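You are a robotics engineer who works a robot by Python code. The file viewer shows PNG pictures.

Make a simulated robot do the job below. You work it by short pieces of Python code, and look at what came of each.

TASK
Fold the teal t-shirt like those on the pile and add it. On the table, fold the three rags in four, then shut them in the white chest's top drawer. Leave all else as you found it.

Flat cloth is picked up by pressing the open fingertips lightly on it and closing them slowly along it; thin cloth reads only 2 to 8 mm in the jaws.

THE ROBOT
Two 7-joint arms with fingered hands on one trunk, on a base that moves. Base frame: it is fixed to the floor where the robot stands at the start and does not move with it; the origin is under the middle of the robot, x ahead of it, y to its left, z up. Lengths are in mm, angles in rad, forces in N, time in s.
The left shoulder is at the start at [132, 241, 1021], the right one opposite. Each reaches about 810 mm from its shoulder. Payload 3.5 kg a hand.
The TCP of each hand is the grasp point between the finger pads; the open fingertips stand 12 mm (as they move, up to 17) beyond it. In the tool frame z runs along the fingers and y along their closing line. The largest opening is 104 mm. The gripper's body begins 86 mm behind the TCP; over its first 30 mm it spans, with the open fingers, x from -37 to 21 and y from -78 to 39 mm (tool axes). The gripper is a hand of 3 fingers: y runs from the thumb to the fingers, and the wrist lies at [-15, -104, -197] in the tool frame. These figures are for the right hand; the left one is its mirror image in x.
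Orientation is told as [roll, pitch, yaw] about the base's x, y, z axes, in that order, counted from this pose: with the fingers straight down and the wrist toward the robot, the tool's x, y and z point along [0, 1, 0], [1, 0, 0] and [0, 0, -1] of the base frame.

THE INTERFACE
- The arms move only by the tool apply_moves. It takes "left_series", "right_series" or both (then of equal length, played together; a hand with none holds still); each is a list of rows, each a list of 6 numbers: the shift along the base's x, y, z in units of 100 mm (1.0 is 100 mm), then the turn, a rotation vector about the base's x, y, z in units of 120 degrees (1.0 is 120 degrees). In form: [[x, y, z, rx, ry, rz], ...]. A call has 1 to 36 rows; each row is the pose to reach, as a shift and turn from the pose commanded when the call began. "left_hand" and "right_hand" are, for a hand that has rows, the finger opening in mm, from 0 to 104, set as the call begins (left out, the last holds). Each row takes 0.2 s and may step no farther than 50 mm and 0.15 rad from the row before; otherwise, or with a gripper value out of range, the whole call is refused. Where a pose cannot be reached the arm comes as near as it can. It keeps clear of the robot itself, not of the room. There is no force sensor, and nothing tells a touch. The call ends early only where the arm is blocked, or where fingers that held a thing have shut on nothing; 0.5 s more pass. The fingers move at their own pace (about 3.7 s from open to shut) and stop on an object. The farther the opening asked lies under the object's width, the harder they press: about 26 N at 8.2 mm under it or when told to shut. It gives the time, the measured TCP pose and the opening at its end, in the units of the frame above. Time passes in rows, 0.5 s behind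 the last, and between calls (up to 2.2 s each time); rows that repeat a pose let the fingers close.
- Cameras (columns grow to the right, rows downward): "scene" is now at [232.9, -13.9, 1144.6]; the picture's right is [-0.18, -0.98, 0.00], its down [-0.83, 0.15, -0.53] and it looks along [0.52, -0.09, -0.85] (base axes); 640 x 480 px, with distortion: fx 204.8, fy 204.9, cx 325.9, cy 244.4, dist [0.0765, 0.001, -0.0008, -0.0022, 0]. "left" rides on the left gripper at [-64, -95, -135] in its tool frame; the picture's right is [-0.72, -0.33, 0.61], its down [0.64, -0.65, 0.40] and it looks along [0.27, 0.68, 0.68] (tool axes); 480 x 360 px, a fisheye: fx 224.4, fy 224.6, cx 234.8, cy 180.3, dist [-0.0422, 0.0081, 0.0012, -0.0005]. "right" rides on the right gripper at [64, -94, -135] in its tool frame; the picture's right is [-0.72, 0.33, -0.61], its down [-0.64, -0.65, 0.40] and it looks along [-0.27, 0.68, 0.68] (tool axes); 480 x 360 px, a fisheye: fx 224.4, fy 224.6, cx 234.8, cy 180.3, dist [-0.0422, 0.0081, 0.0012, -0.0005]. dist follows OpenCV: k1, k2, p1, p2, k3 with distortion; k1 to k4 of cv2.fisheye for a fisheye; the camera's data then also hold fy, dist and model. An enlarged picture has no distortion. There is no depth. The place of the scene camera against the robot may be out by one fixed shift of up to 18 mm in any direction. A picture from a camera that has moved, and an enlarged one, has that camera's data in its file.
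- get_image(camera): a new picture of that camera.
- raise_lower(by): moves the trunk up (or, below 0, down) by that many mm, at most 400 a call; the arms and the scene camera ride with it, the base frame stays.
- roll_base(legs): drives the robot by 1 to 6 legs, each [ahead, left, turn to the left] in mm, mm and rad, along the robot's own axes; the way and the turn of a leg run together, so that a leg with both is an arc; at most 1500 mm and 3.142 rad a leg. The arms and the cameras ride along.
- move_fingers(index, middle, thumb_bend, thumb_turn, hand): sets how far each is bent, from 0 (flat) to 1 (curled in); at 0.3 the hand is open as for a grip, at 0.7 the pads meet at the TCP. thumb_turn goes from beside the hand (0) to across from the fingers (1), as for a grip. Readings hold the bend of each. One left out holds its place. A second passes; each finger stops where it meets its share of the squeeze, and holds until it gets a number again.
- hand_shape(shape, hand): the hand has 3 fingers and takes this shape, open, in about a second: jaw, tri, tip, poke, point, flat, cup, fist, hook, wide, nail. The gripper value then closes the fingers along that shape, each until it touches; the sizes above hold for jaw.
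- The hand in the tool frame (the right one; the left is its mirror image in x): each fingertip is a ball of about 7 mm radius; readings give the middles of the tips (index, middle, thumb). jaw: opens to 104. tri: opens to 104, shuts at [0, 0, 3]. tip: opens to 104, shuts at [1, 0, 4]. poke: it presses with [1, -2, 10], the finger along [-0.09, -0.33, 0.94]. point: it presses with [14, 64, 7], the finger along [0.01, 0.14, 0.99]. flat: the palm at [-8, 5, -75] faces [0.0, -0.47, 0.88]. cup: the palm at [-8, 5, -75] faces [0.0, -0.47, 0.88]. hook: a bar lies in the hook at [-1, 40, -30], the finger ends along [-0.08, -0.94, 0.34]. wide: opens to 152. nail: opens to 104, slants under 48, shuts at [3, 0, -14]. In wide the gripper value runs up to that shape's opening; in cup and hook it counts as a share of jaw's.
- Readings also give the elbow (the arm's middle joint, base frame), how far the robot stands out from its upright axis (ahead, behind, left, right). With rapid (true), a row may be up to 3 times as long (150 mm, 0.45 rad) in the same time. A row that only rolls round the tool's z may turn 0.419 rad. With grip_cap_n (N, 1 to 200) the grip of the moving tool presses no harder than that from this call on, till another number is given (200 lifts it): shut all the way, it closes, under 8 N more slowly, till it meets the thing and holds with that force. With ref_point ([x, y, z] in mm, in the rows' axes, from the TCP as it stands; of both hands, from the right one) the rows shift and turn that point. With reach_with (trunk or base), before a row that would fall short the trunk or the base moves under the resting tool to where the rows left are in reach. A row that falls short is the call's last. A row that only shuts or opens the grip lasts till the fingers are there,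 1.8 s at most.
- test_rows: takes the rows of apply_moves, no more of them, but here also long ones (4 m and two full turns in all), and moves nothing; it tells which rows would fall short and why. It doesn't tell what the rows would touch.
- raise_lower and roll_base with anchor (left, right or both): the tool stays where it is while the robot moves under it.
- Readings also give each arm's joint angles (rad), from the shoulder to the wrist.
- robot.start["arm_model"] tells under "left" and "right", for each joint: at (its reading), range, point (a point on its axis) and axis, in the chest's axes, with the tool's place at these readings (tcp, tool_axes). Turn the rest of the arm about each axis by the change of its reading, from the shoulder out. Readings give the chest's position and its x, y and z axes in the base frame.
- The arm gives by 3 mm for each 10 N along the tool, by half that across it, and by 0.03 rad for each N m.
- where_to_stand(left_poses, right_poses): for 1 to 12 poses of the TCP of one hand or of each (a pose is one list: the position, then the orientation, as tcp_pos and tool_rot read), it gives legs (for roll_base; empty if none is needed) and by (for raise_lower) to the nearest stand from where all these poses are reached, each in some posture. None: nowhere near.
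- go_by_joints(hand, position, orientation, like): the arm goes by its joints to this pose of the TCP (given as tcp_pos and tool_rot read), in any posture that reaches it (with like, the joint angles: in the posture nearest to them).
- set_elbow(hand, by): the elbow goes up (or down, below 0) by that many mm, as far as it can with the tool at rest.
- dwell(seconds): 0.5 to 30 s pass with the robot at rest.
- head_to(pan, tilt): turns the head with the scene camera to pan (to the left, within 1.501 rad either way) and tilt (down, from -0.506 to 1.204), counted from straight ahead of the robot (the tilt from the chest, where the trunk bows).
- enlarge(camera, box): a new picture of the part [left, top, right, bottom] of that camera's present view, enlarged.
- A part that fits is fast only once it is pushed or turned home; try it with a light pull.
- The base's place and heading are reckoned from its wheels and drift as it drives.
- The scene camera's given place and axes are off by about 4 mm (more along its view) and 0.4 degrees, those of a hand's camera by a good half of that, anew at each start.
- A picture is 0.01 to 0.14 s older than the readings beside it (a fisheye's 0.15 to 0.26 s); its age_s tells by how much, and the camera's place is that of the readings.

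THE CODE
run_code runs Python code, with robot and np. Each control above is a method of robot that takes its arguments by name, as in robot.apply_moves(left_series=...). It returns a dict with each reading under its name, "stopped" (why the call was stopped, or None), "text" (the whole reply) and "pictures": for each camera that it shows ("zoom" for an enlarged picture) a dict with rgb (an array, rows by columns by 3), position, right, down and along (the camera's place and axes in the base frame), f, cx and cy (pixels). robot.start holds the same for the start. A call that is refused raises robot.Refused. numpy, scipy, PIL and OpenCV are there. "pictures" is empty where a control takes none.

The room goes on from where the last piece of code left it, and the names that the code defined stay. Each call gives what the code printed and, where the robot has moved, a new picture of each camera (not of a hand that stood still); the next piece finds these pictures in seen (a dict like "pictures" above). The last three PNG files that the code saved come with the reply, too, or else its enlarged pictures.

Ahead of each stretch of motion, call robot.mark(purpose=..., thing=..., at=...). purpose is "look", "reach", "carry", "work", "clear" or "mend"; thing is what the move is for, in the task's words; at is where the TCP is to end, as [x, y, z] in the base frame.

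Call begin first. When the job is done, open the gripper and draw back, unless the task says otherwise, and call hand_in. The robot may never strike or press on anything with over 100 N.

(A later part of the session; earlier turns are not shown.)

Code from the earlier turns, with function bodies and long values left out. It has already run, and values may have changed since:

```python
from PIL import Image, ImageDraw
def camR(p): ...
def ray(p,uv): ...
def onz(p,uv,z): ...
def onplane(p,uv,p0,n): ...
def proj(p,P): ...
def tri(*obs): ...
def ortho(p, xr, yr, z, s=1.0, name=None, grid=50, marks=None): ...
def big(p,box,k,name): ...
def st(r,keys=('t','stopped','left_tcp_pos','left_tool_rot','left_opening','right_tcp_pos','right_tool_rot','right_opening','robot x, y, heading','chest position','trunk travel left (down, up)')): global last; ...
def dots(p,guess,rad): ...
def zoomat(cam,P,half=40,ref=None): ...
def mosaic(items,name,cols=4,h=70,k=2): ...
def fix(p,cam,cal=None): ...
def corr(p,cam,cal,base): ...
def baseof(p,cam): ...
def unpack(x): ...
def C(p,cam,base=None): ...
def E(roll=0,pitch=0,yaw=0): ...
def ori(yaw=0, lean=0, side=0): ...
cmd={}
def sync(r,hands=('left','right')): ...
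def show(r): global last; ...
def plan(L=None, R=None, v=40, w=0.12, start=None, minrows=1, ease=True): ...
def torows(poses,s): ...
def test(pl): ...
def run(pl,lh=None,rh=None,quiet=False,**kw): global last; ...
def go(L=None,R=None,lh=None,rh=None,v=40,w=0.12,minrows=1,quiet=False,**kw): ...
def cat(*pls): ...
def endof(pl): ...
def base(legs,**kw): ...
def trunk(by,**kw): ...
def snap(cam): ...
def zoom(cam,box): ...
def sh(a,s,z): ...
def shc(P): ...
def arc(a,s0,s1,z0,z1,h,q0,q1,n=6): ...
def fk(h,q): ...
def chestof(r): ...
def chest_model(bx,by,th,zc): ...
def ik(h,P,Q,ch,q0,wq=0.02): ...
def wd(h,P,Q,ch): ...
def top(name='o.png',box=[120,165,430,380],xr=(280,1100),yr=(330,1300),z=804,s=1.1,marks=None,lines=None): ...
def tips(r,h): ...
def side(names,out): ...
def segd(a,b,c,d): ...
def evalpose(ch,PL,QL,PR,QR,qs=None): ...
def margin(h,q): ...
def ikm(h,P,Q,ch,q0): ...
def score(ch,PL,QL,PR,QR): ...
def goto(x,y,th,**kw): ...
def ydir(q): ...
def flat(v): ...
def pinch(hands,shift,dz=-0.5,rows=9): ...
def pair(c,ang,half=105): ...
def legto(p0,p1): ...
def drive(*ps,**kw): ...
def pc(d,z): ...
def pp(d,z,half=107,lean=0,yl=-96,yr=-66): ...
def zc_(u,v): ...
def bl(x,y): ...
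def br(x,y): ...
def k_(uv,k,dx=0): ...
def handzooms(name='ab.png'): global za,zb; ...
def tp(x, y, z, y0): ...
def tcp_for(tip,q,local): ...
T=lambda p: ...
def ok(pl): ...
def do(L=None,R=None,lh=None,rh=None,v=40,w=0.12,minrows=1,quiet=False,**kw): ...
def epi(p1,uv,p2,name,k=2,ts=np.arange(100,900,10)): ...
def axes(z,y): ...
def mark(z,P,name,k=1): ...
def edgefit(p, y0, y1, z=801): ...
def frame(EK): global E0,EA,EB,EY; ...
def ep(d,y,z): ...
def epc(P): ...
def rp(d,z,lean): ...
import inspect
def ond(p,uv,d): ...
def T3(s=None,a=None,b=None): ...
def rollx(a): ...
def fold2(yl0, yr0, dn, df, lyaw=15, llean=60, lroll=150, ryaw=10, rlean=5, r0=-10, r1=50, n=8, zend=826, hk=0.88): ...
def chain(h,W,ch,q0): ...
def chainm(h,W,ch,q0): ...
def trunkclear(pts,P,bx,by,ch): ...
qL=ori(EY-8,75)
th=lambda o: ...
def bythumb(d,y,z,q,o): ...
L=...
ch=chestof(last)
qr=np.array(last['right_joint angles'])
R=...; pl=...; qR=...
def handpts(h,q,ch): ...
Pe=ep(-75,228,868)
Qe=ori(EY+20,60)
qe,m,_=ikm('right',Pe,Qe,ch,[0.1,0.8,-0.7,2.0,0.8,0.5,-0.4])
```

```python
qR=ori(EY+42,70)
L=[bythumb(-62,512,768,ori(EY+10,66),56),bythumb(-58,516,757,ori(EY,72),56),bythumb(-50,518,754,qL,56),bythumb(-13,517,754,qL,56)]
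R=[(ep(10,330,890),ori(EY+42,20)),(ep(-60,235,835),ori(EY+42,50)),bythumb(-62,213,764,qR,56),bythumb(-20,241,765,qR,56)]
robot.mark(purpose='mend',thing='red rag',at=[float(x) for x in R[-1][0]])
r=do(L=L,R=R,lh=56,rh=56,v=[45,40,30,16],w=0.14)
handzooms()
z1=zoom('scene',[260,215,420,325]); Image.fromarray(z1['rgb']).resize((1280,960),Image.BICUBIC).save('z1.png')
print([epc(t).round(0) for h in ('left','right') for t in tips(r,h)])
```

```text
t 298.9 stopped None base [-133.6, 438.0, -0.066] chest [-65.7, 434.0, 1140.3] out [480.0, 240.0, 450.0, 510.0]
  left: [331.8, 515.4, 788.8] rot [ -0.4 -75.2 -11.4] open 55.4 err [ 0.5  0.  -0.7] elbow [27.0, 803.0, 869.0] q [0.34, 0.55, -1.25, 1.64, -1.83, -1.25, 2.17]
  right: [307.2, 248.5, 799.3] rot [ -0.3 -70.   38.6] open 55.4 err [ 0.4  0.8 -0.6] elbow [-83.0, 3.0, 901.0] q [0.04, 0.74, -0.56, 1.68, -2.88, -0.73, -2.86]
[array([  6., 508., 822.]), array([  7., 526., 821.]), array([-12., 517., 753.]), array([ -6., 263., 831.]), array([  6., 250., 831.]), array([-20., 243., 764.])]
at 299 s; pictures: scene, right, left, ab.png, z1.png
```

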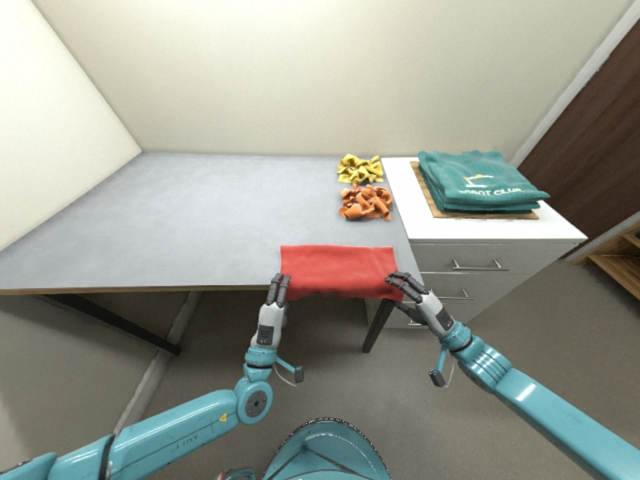

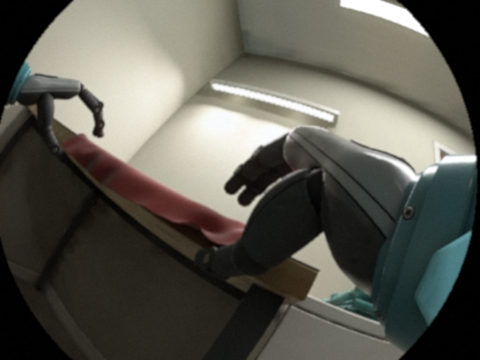

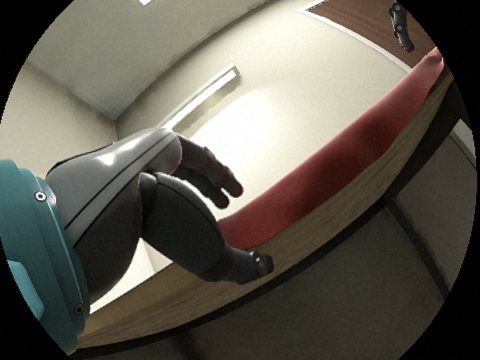

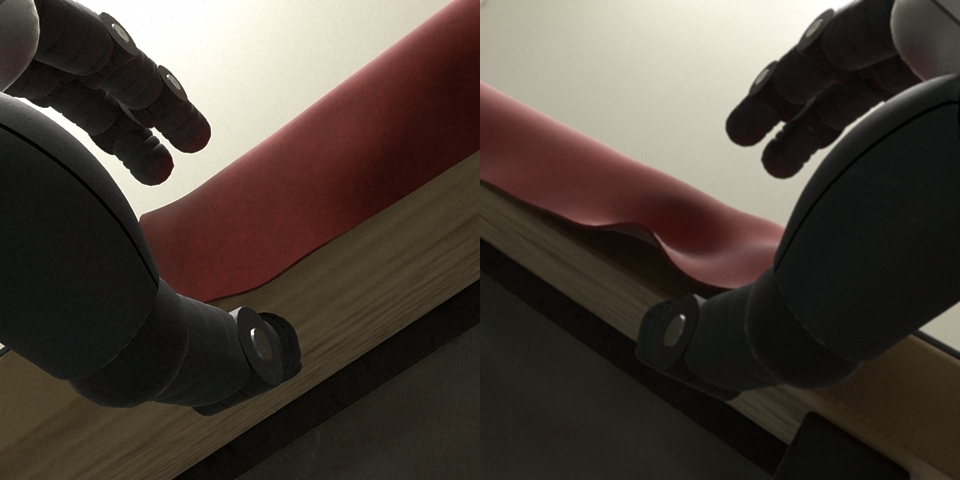

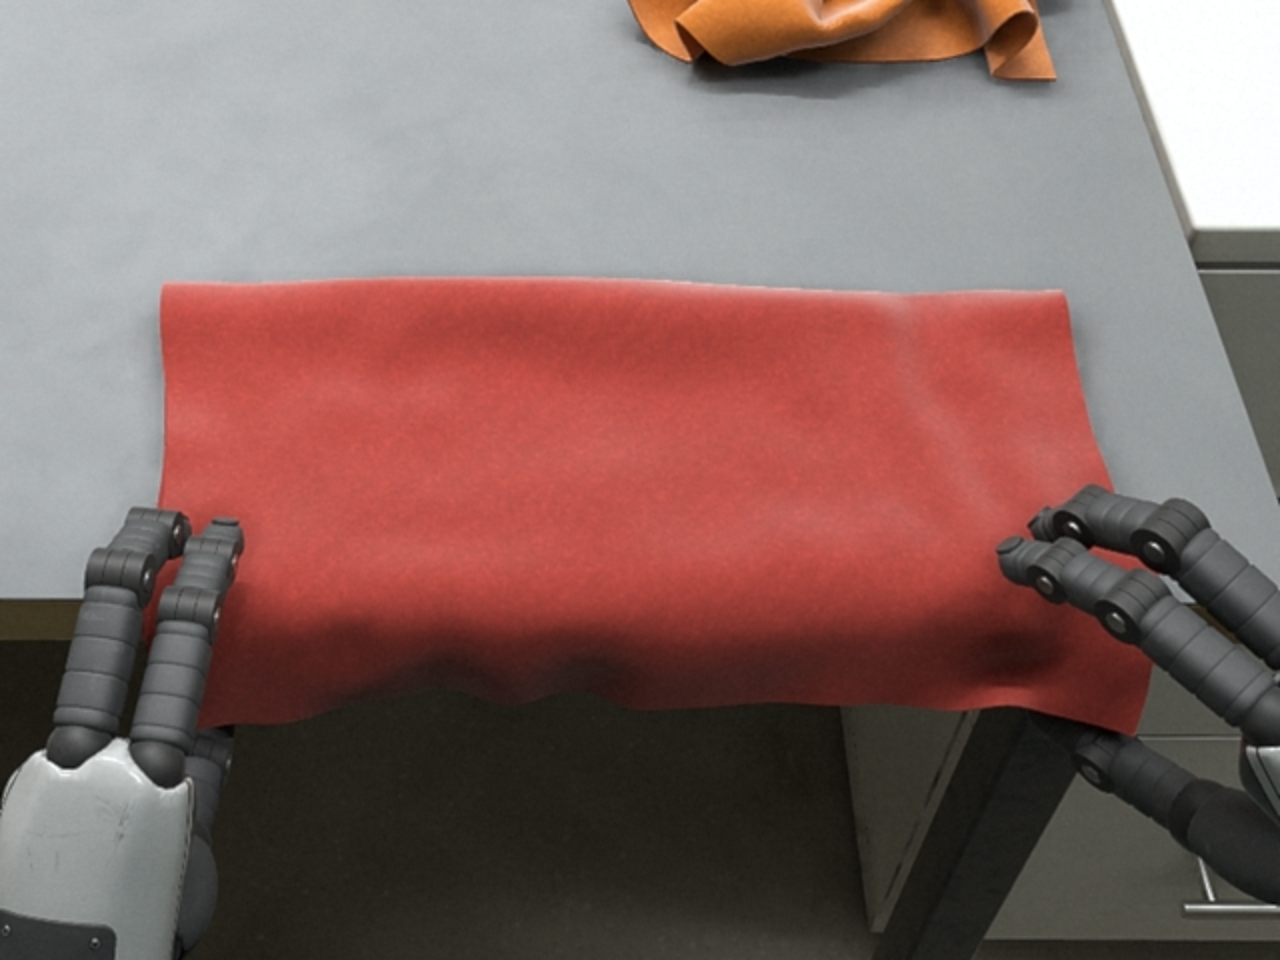

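```python
pL=epc(cmd['left'][0]); pR=epc(cmd['right'][0]); print(pL,pR)
ts=np.arange(1,12)*0.2
pl={'left':[(ep(np.interp(t,[0,.3,1.0,1.6,2.2],[pL[0],pL[0]-1,-22,-33,-35]),pL[1],np.interp(t,[0,2],[pL[2],804])),qL) for t in ts],
    'right':[(ep(np.interp(t,[0,.3,1.2,2.2],[pR[0],pR[0]-1,-30,-33]),np.interp(t,[0,1.5],[pR[1],241]),np.interp(t,[0,2],[pR[2],804])),qR) for t in ts]}
ok(pl); r=run(pl,lh=0,rh=0)
handzooms()
z1=zoom('scene',[260,215,420,325]); Image.fromarray(z1['rgb']).resize((1280,960),Image.BICUBIC).save('z1.png')
print(r['left_fingertips'],r['right_fingertips'])
```

```text
[ -6.6 516.1 789.5] [-12.9 247.4 799.9]
t 301.5 stopped None base [-133.6, 437.9, -0.066] chest [-65.5, 434.0, 1140.3] out [450.0, 240.0, 460.0, 520.0]
  left: [303.4, 517.1, 803.2] rot [ -0.2 -75.1 -11.6] open 0.0 err [ 0.4 -0.2 -0.8] elbow [12.0, 816.0, 873.0] q [0.28, 0.59, -1.26, 1.76, -1.85, -1.27, 2.1]
  right: [285.7, 242.9, 802.9] rot [ -0.3 -70.   38.6] open 0.0 err [-0.7  0.2 -1.1] elbow [-101.0, -5.0, 910.0] q [-0.04, 0.77, -0.53, 1.74, -2.86, -0.75, -2.89]
[[-6.5, 4.5, 3.2], [11.2, 3.4, 4.7], [1.3, -8.5, 5.5]] [[5.8, 2.7, 3.7], [-10.9, 1.5, 5.2], [-0.6, -11.6, 4.1]]
at 303 s; pictures: scene, right, left, ab.png, z1.png
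```

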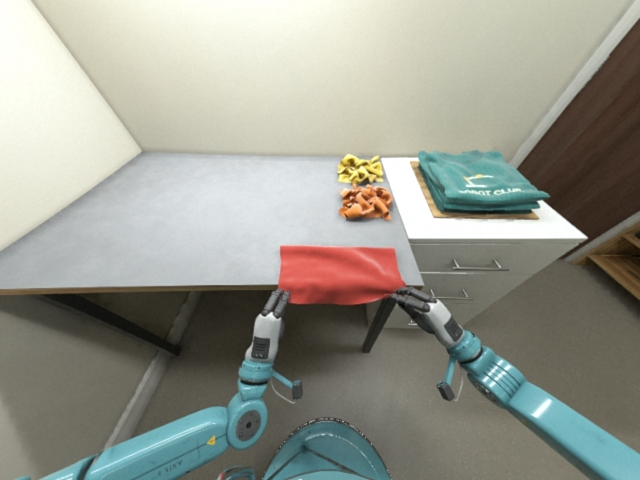

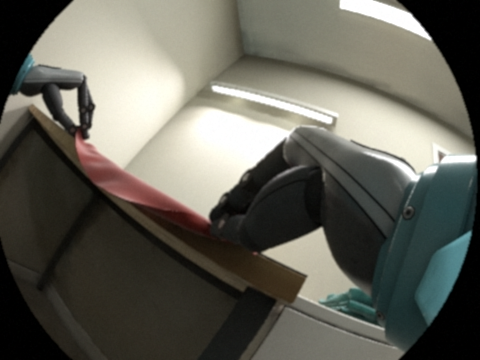

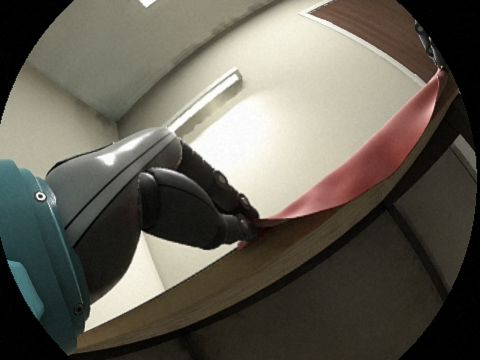

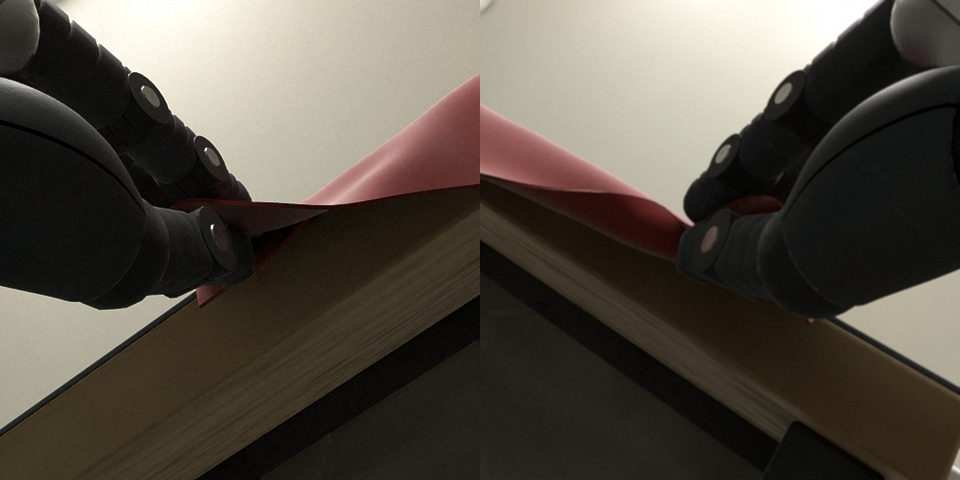

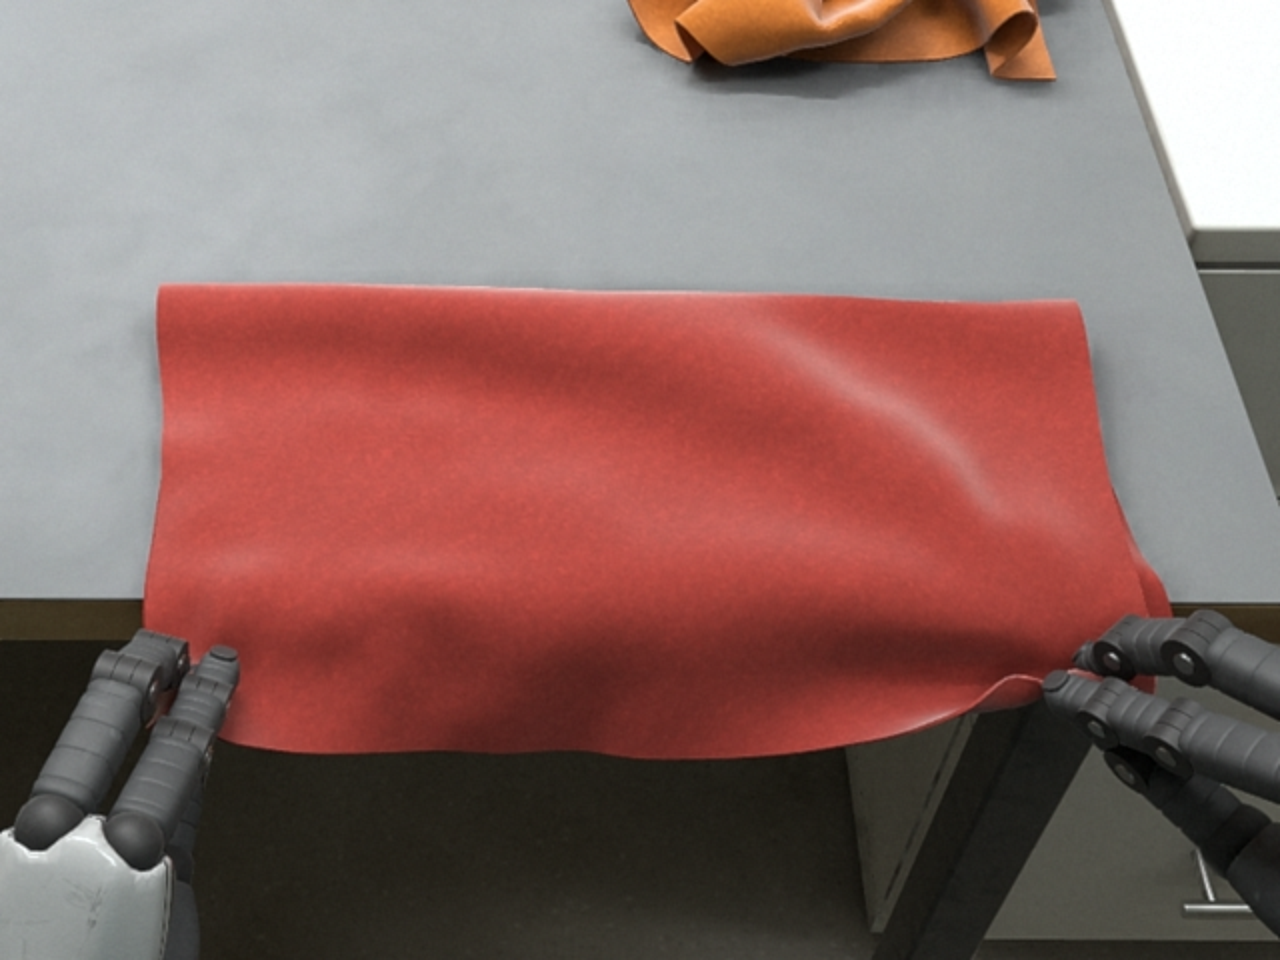

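```python
def LR(dl,zl,dr,zr,lean): return (ep(dl,517,zl),ori(EY-10,lean)),(ep(dr,239,zr),ori(EY+40,lean))
W=[LR(-15,850,-15,852,62),LR(40,912,40,917,48),LR(122,936,122,943,36),LR(55,908,52,912,44),LR(8,858,3,860,54),LR(-5,822,-11,822,60)]
robot.mark(purpose='mend',thing='red rag',at=[float(x) for x in W[-1][1][0]])
r=do(L=[w[0] for w in W],R=[w[1] for w in W],v=[22,28,28,26,22,16],w=0.12)
handzooms()
z1=zoom('scene',[260,215,420,325]); Image.fromarray(z1['rgb']).resize((1280,960),Image.BICUBIC).save('z1.png')
```

```text
t 306.7 stopped None base [-133.6, 437.9, -0.066] chest [-65.5, 434.0, 1140.2] out [480.0, 240.0, 480.0, 530.0]
  left: [332.2, 515.6, 821.2] rot [ -0.3 -60.  -13.6] open 0.0 err [-0.8 -0.5 -0.8] elbow [16.0, 837.0, 886.0] q [0.28, 0.67, -1.12, 2.04, -1.42, -1.0, 1.78]
  right: [307.9, 239.3, 820.8] rot [ -0.3 -59.8  36.5] open 0.0 err [-0.3  0.1 -1.2] elbow [-102.0, -18.0, 922.0] q [-0.06, 0.82, -0.42, 1.93, -2.88, -0.39, -2.82]
at 307 s; pictures: scene, right, left, ab.png, z1.png
```

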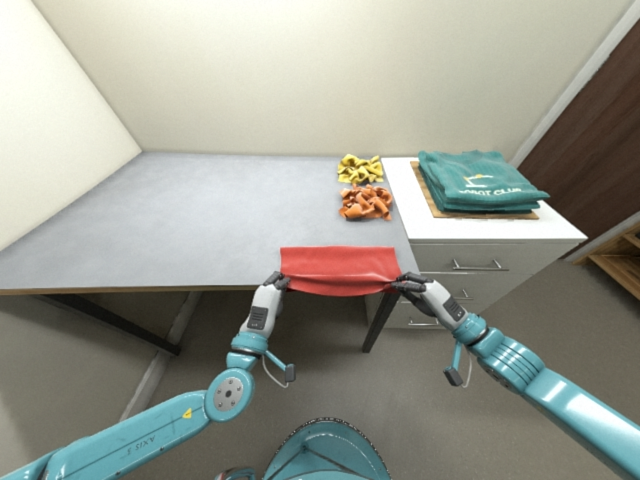

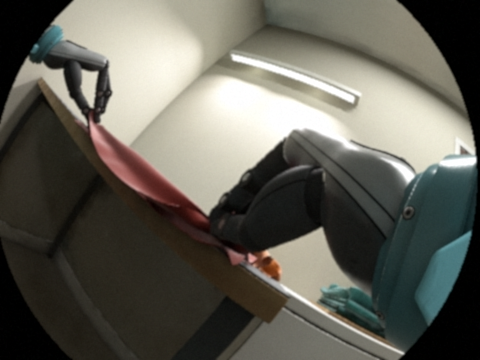

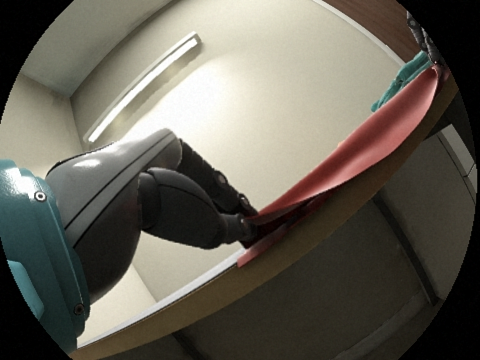

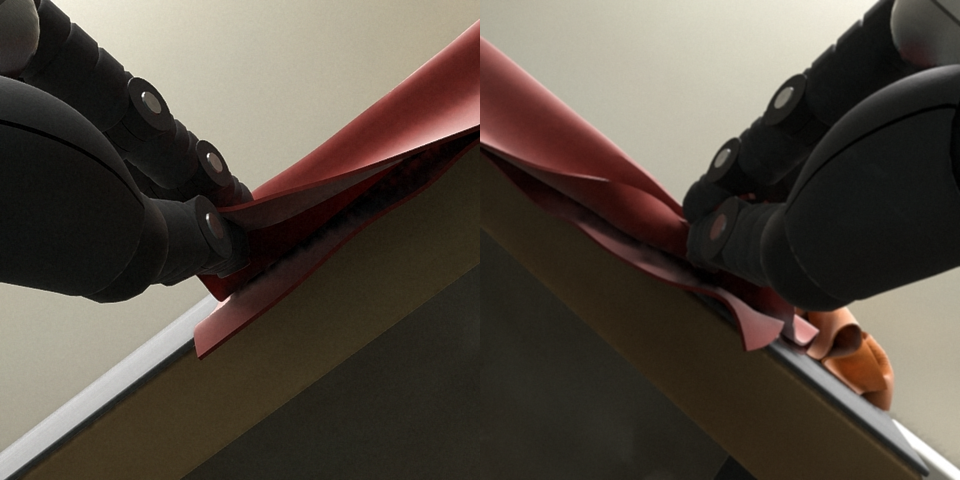

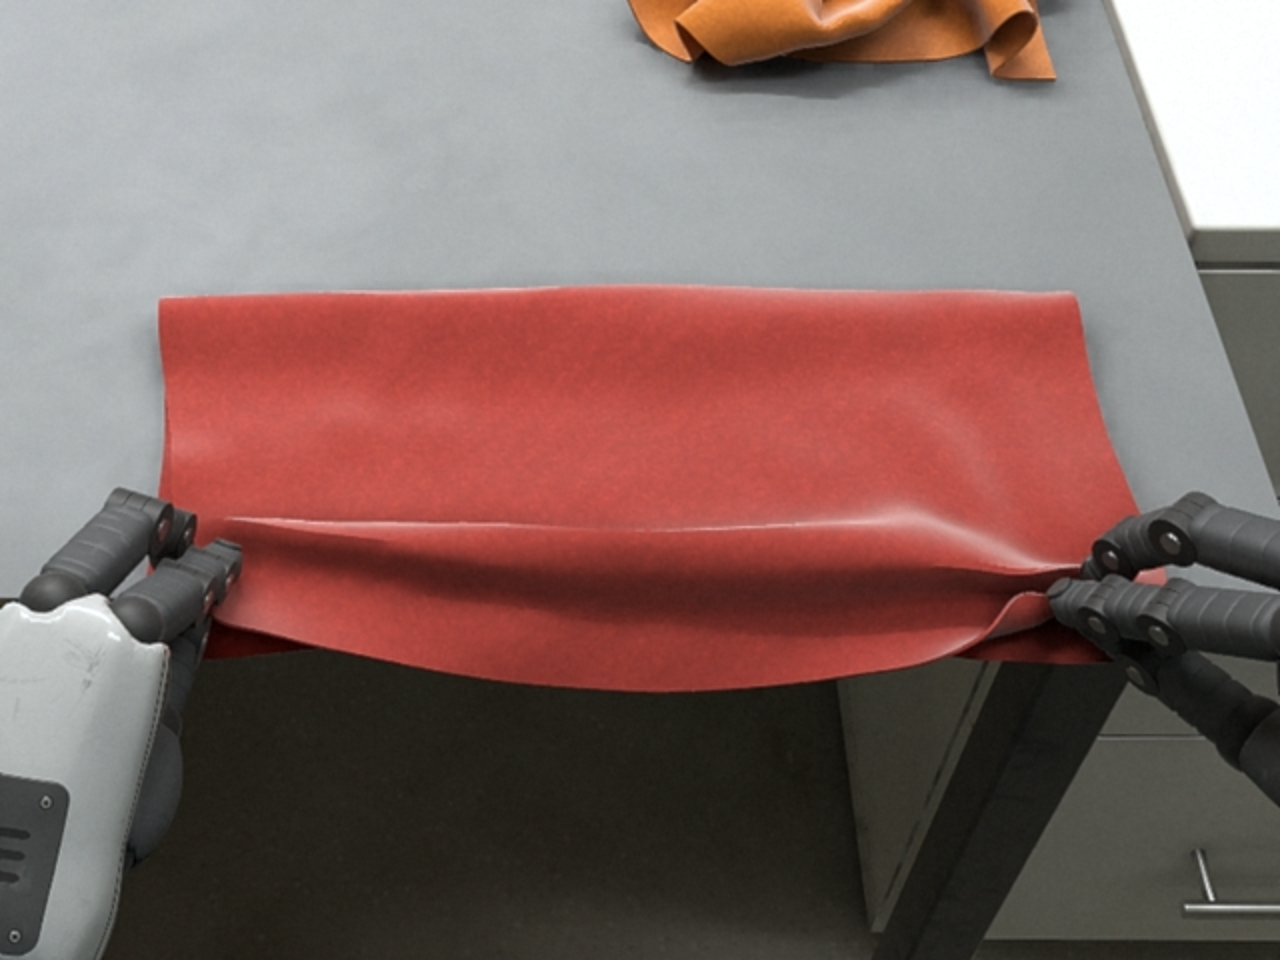

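```python
def LR(dl,zl,dr,zr,lean): return (ep(dl,520,zl),ori(EY-10,lean)),(ep(dr,238,zr),ori(EY+40,lean))
W=[LR(45,905,42,908,46),LR(130,938,130,943,26),LR(222,892,226,896,8)]
robot.mark(purpose='mend',thing='red rag',at=[float(x) for x in W[-1][1][0]])
r=do(L=[w[0] for w in W],R=[w[1] for w in W],v=[28,30,28],w=0.13)
z1=zoom('scene',[260,195,420,315]); Image.fromarray(z1['rgb']).resize((1280,960),Image.BICUBIC).save('z1.png')
```

```text
Traceback (most recent call last):
  File "code138", line 4, in <module>
    r=do(L=[w[0] for w in W],R=[w[1] for w in W],v=[28,30,28],w=0.13)
  File "code89", line 8, in do
    pl=plan(L,R,v,w,minrows=minrows); ok(pl); return run(pl,lh,rh,quiet,**kw)
                                      ~~^^^^
  File "code89", line 6, in ok
    raise RuntimeError('not run: '+t.split('fingertips at the last')[0])
RuntimeError: not run: right hand would fall short: row 9, 10, 11 (row 9: joint 7 at its end (1 is at the shoulder); short by 5.0 mm and 0.017 rad; another posture of the arm reaches the last pose; with reach_with the robot looks for a place from which the rows are in reach)
left
at 307 s; pictures: scene
```

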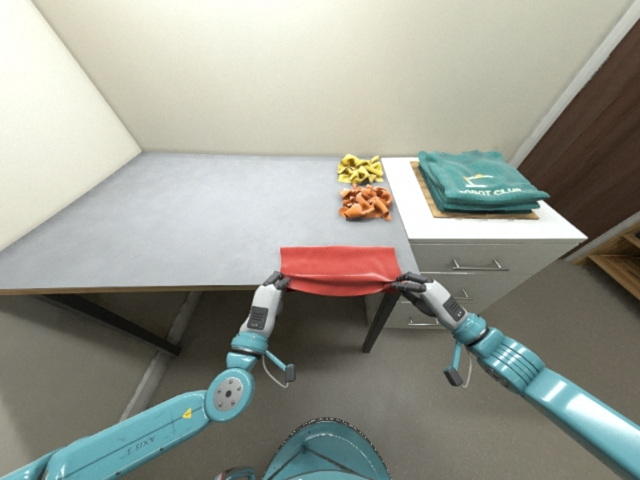

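```python
def LR(dl,zl,dr,zr,lean,yw=40): return (ep(dl,520,zl),ori(EY-10,lean)),(ep(dr,238,zr),ori(EY+yw,lean))
W=[LR(45,905,42,908,46),LR(130,938,130,943,26,32),LR(222,892,226,896,8,24)]
robot.mark(purpose='mend',thing='red rag',at=[float(x) for x in W[-1][1][0]])
r=do(L=[w[0] for w in W],R=[w[1] for w in W],v=[28,30,28],w=0.13)
z1=zoom('scene',[260,195,420,315]); Image.fromarray(z1['rgb']).resize((1280,960),Image.BICUBIC).save('z1.png')
```

```text
t 309.6 stopped None base [-133.6, 438.0, -0.066] chest [-65.4, 434.1, 1140.1] out [730.0, 240.0, 400.0, 450.0]
  left: [559.7, 502.9, 892.7] rot [ -0.2  -8.3 -13.7] open 0.0 err [-0.  -0.8  0.7] elbow [235.0, 733.0, 1005.0] q [1.23, 0.33, -0.9, 1.37, 0.52, -1.21, 0.6]
  right: [544.1, 223.5, 896.6] rot [ 0.3 -8.  20.4] open 0.0 err [-0.5  1.4  0.6] elbow [179.0, 42.0, 1031.0] q [1.3, 0.54, -0.97, 1.33, -2.2, 1.02, -2.92]
at 310 s; pictures: scene, right, left, z1.png
```

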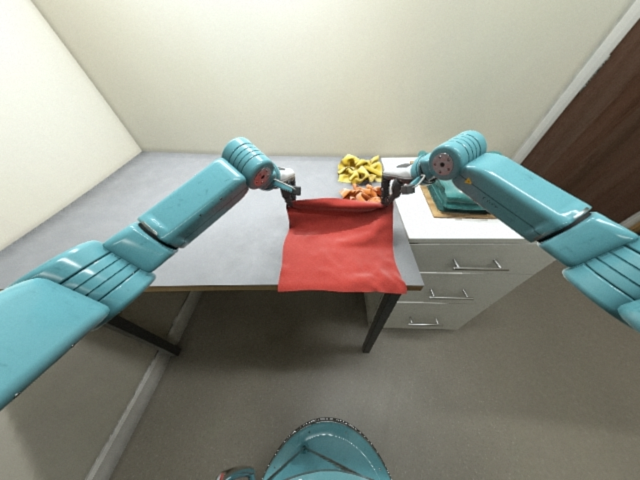

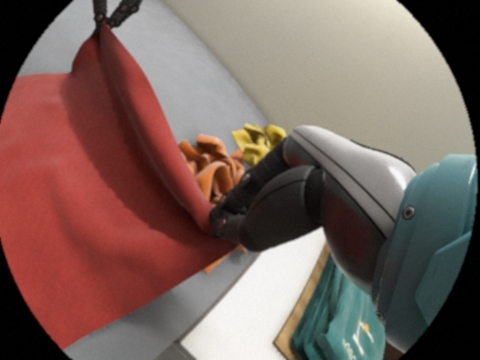

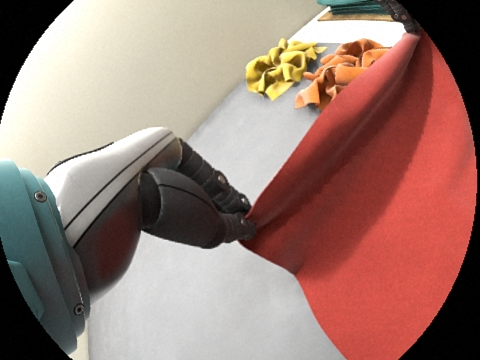

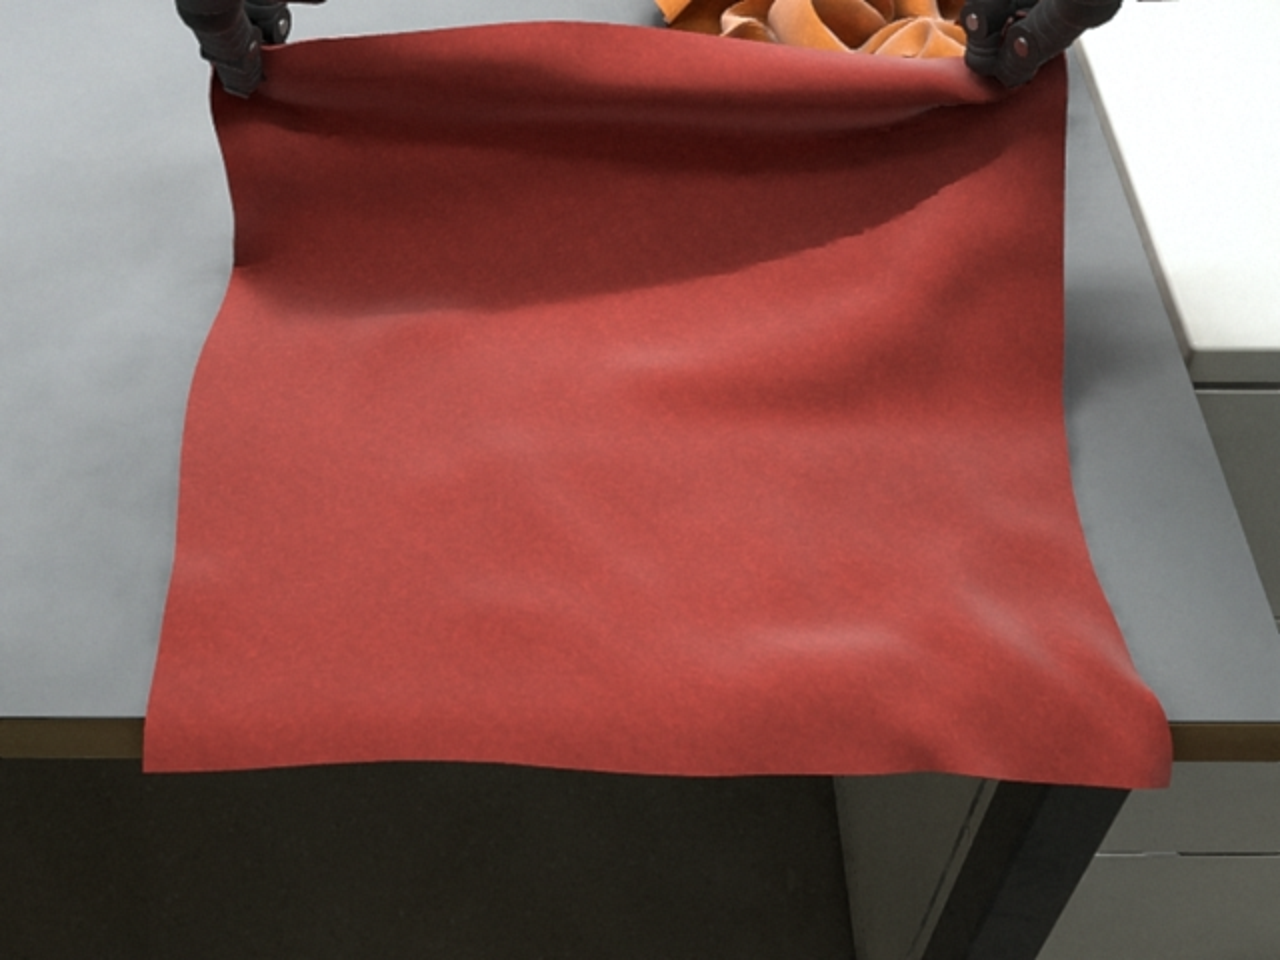

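```python
for uv in [(145,772),(145,717),(178,540),(195,370),(235,267),(1170,787),(1168,722),(1075,500),(1062,420)]: print(uv,epc(onz(z1,k_(uv,2),803)).round(0))
za=zoom('left',[375,0,455,80]); Image.fromarray(za['rgb']).resize((720,720),Image.BICUBIC).save('a.png')
zb=zoom('right',[60,0,150,90]); Image.fromarray(zb['rgb']).resize((720,720),Image.BICUBIC).save('b.png'); side(['a.png','b.png'],'ab.png')
z2=zoom('scene',[365,178,410,218]); Image.fromarray(z2['rgb']).resize((1280,960),Image.BICUBIC).save('z2.png')
handzooms('cd.png')
```

```text
(145, 772) [-21. 535. 803.]
(145, 717) [ -2. 538. 803.]
(178, 540) [ 69. 537. 803.]
(195, 370) [149. 543. 803.]
(235, 267) [205. 534. 803.]
(1170, 787) [-25. 216. 803.]
(1168, 722) [ -2. 210. 803.]
(1075, 500) [ 87. 221. 803.]
(1062, 420) [125. 218. 803.]
at 312 s; pictures: ab.png, z2.png, cd.png
```

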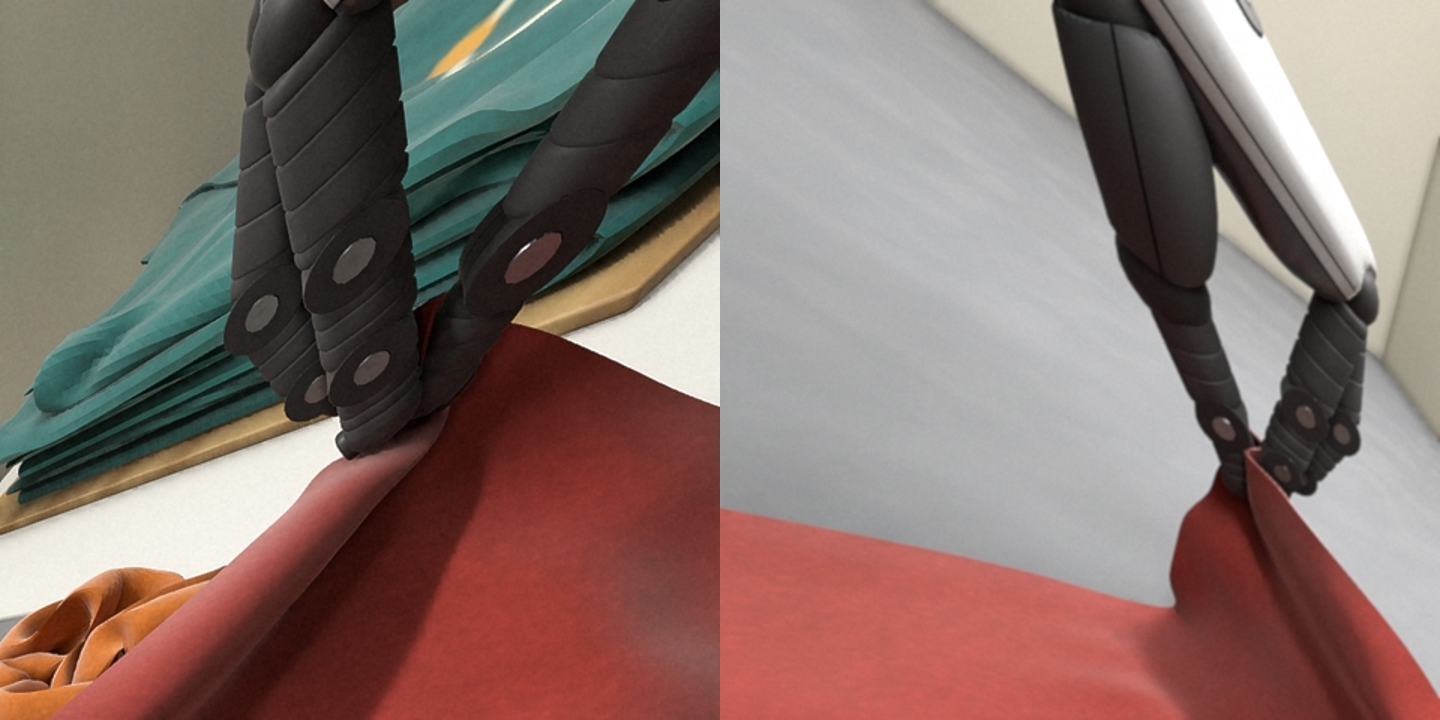

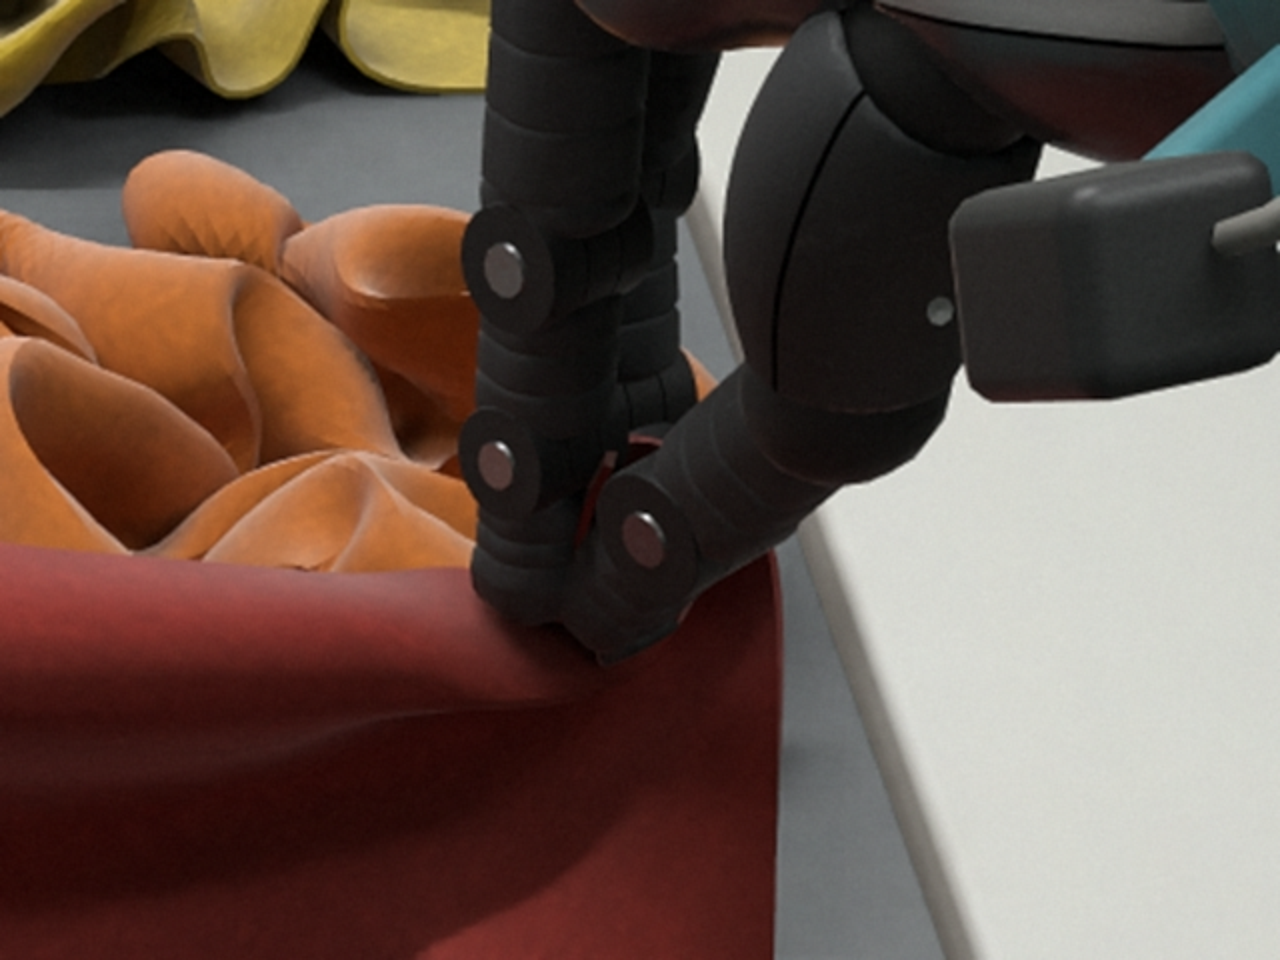

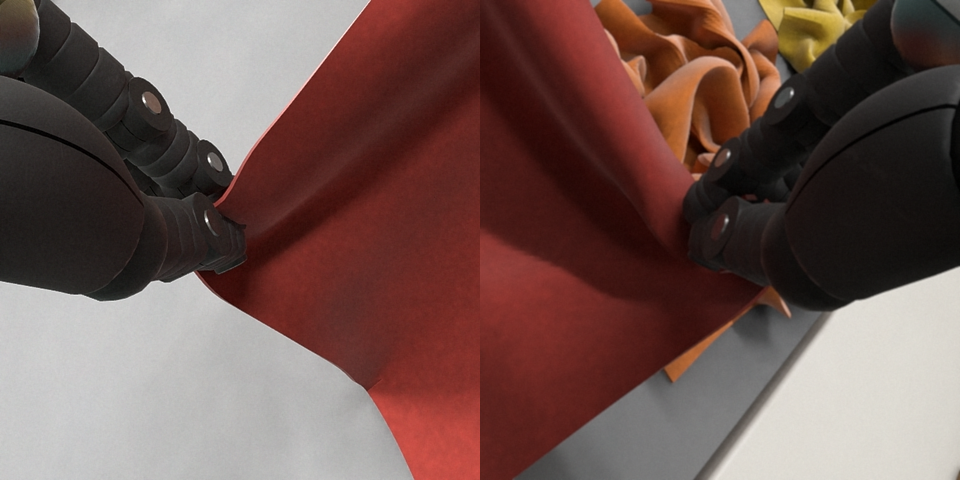

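```python
za=zoom('left',[380,0,480,220]); Image.fromarray(za['rgb']).resize((za['rgb'].shape[1]*2,za['rgb'].shape[0]*2),Image.BICUBIC).save('a.png')
zb=zoom('right',[0,0,140,120]); Image.fromarray(zb['rgb']).resize((zb['rgb'].shape[1]*2,zb['rgb'].shape[0]*2),Image.BICUBIC).save('b.png'); print(za['rgb'].shape,zb['rgb'].shape)
def ony(p,uv,y):
    r=ray(p,uv)[0]; o=np.array(p['position'],float); t=(y-(o-E0)@EB)/(r@EB); return o+t*r
```

```text
(480, 480, 3) (480, 480, 3)
at 312 s; pictures: a.png, b.png
```

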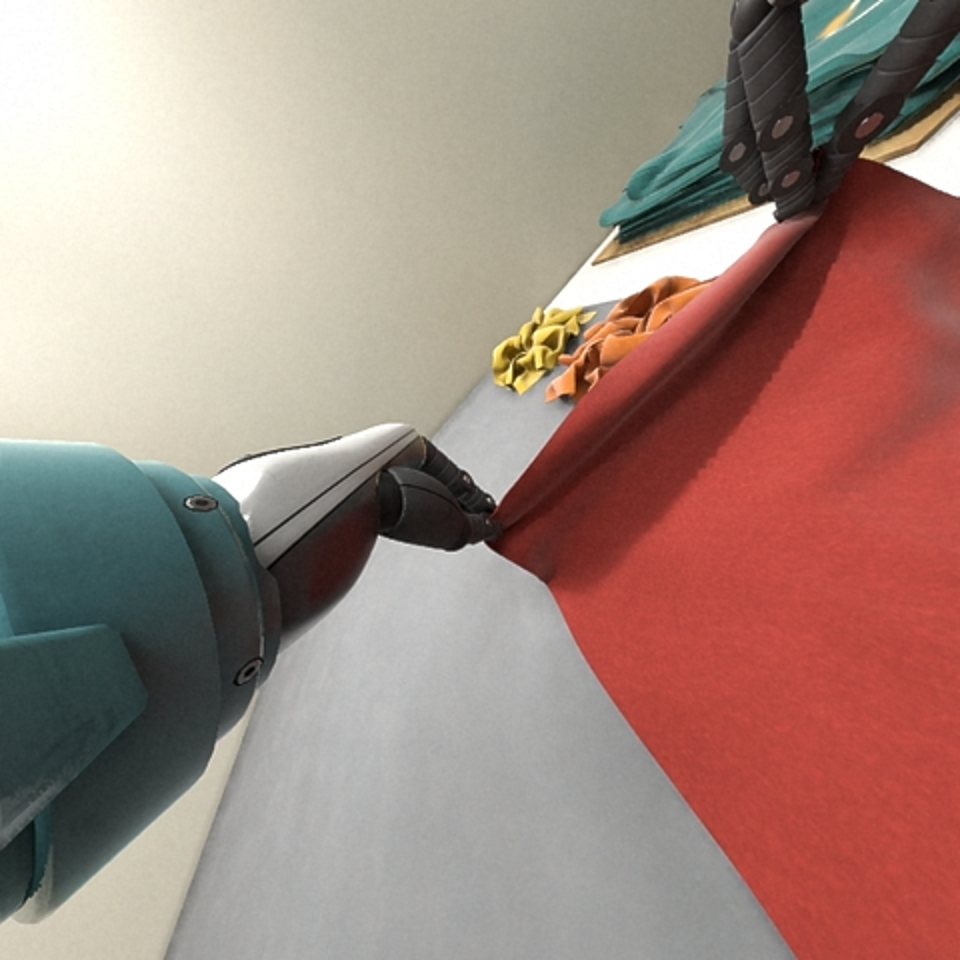

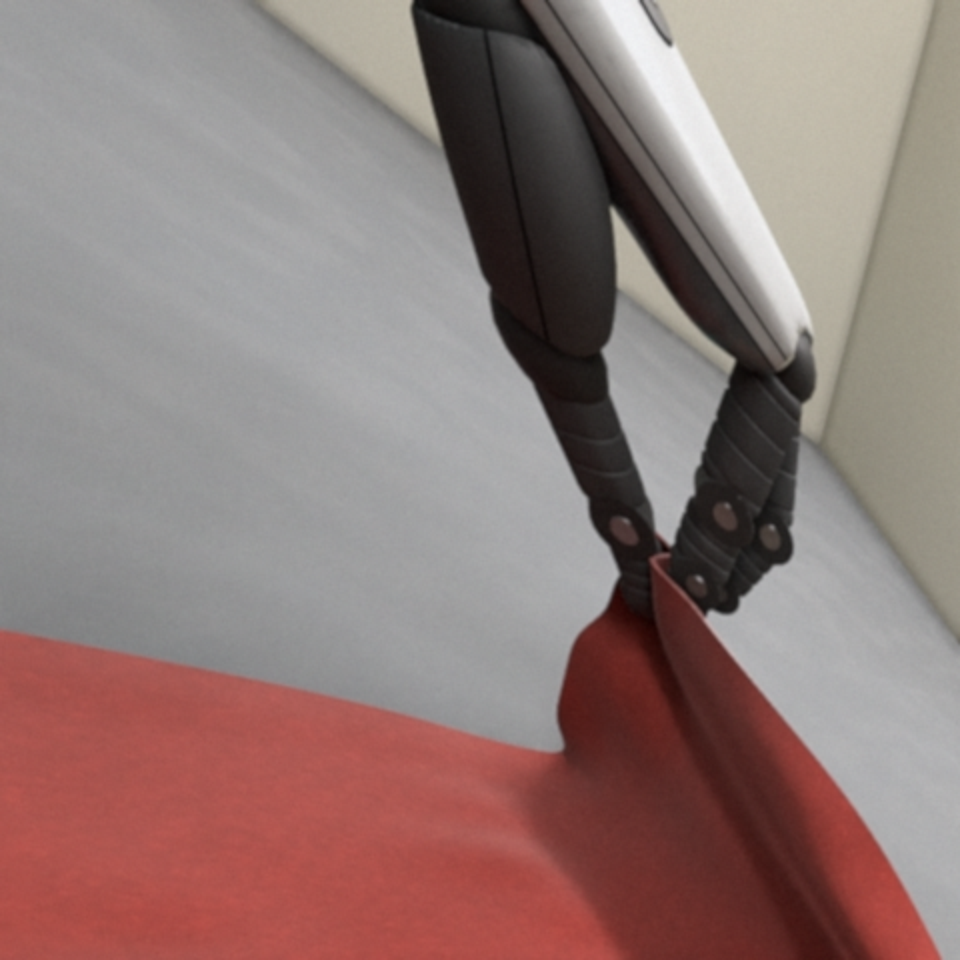

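```python
P=np.array([epc(ony(zb,k_(uv,2),538)) for uv in [(0,630),(380,708),(500,742),(562,752),(558,710),(578,635),(612,600),(625,570),(652,530)]]); print(P.round(0),np.linalg.norm(np.diff(P,axis=0),axis=1).cumsum().round(0))
P=np.array([epc(ony(za,k_(uv,2),218)) for uv in [(958,196),(900,172),(865,158),(820,150)]]); print(P.round(0),np.linalg.norm(np.diff(P,axis=0),axis=1).cumsum().round(0))
a=C(snap('left'),'left')
Image.fromarray(a['rgb'][0:140,340:480]).resize((840,840),Image.BICUBIC).save('a.png')
print([epc(t).round(0) for h in ('left','right') for t in tips(last,h)])
```

```text
[[ 92. 538. 803.]
 [154. 538. 804.]
 [184. 538. 801.]
 [203. 538. 802.]
 [201. 538. 821.]
 [206. 538. 855.]
 [215. 538. 872.]
 [218. 538. 884.]
 [225. 538. 901.]] [ 62.  93. 112. 131. 164. 184. 197. 215.]
[[178. 218. 856.]
 [199. 218. 876.]
 [212. 218. 888.]
 [230. 218. 901.]] [29. 47. 69.]
[array([224., 512., 889.]), array([228., 525., 889.]), array([219., 520., 889.]), array([225., 246., 893.]), array([231., 229., 893.]), array([221., 236., 894.])]
at 312 s; pictures: a.png
```

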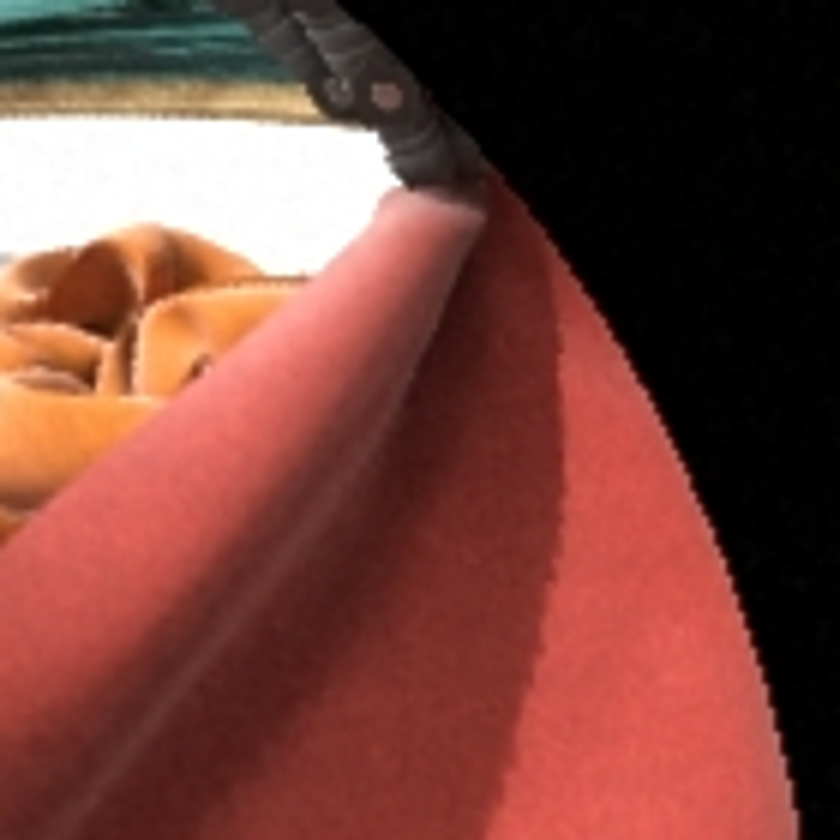

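```python
W=[LR(150,935,152,920,20,28),LR(70,918,80,903,38,36),LR(15,865,30,858,50,40),LR(-8,822,7,825,56,40)]
robot.mark(purpose='work',thing='red rag',at=[float(x) for x in W[-1][1][0]])
r=do(L=[w[0] for w in W],R=[w[1] for w in W],v=[26,28,24,16],w=0.12)
handzooms()
z1=zoom('scene',[260,215,420,325]); Image.fromarray(z1['rgb']).resize((1280,960),Image.BICUBIC).save('z1.png')
```

```text
t 315.4 stopped None base [-133.6, 437.9, -0.066] chest [-65.5, 434.0, 1140.4] out [490.0, 240.0, 480.0, 540.0]
  left: [329.8, 519.0, 821.4] rot [  0.1 -56.  -13.8] open 0.0 err [-0.4 -0.3 -0.6] elbow [18.0, 843.0, 891.0] q [0.29, 0.7, -1.12, 2.1, -1.3, -1.0, 1.69]
  right: [325.4, 237.0, 824.3] rot [ -0.3 -56.   36.3] open 0.0 err [-0.7  0.  -0.7] elbow [-82.0, -29.0, 931.0] q [0.03, 0.87, -0.48, 1.95, -2.79, -0.29, -2.84]
at 315 s; pictures: scene, right, left, ab.png, z1.png
```

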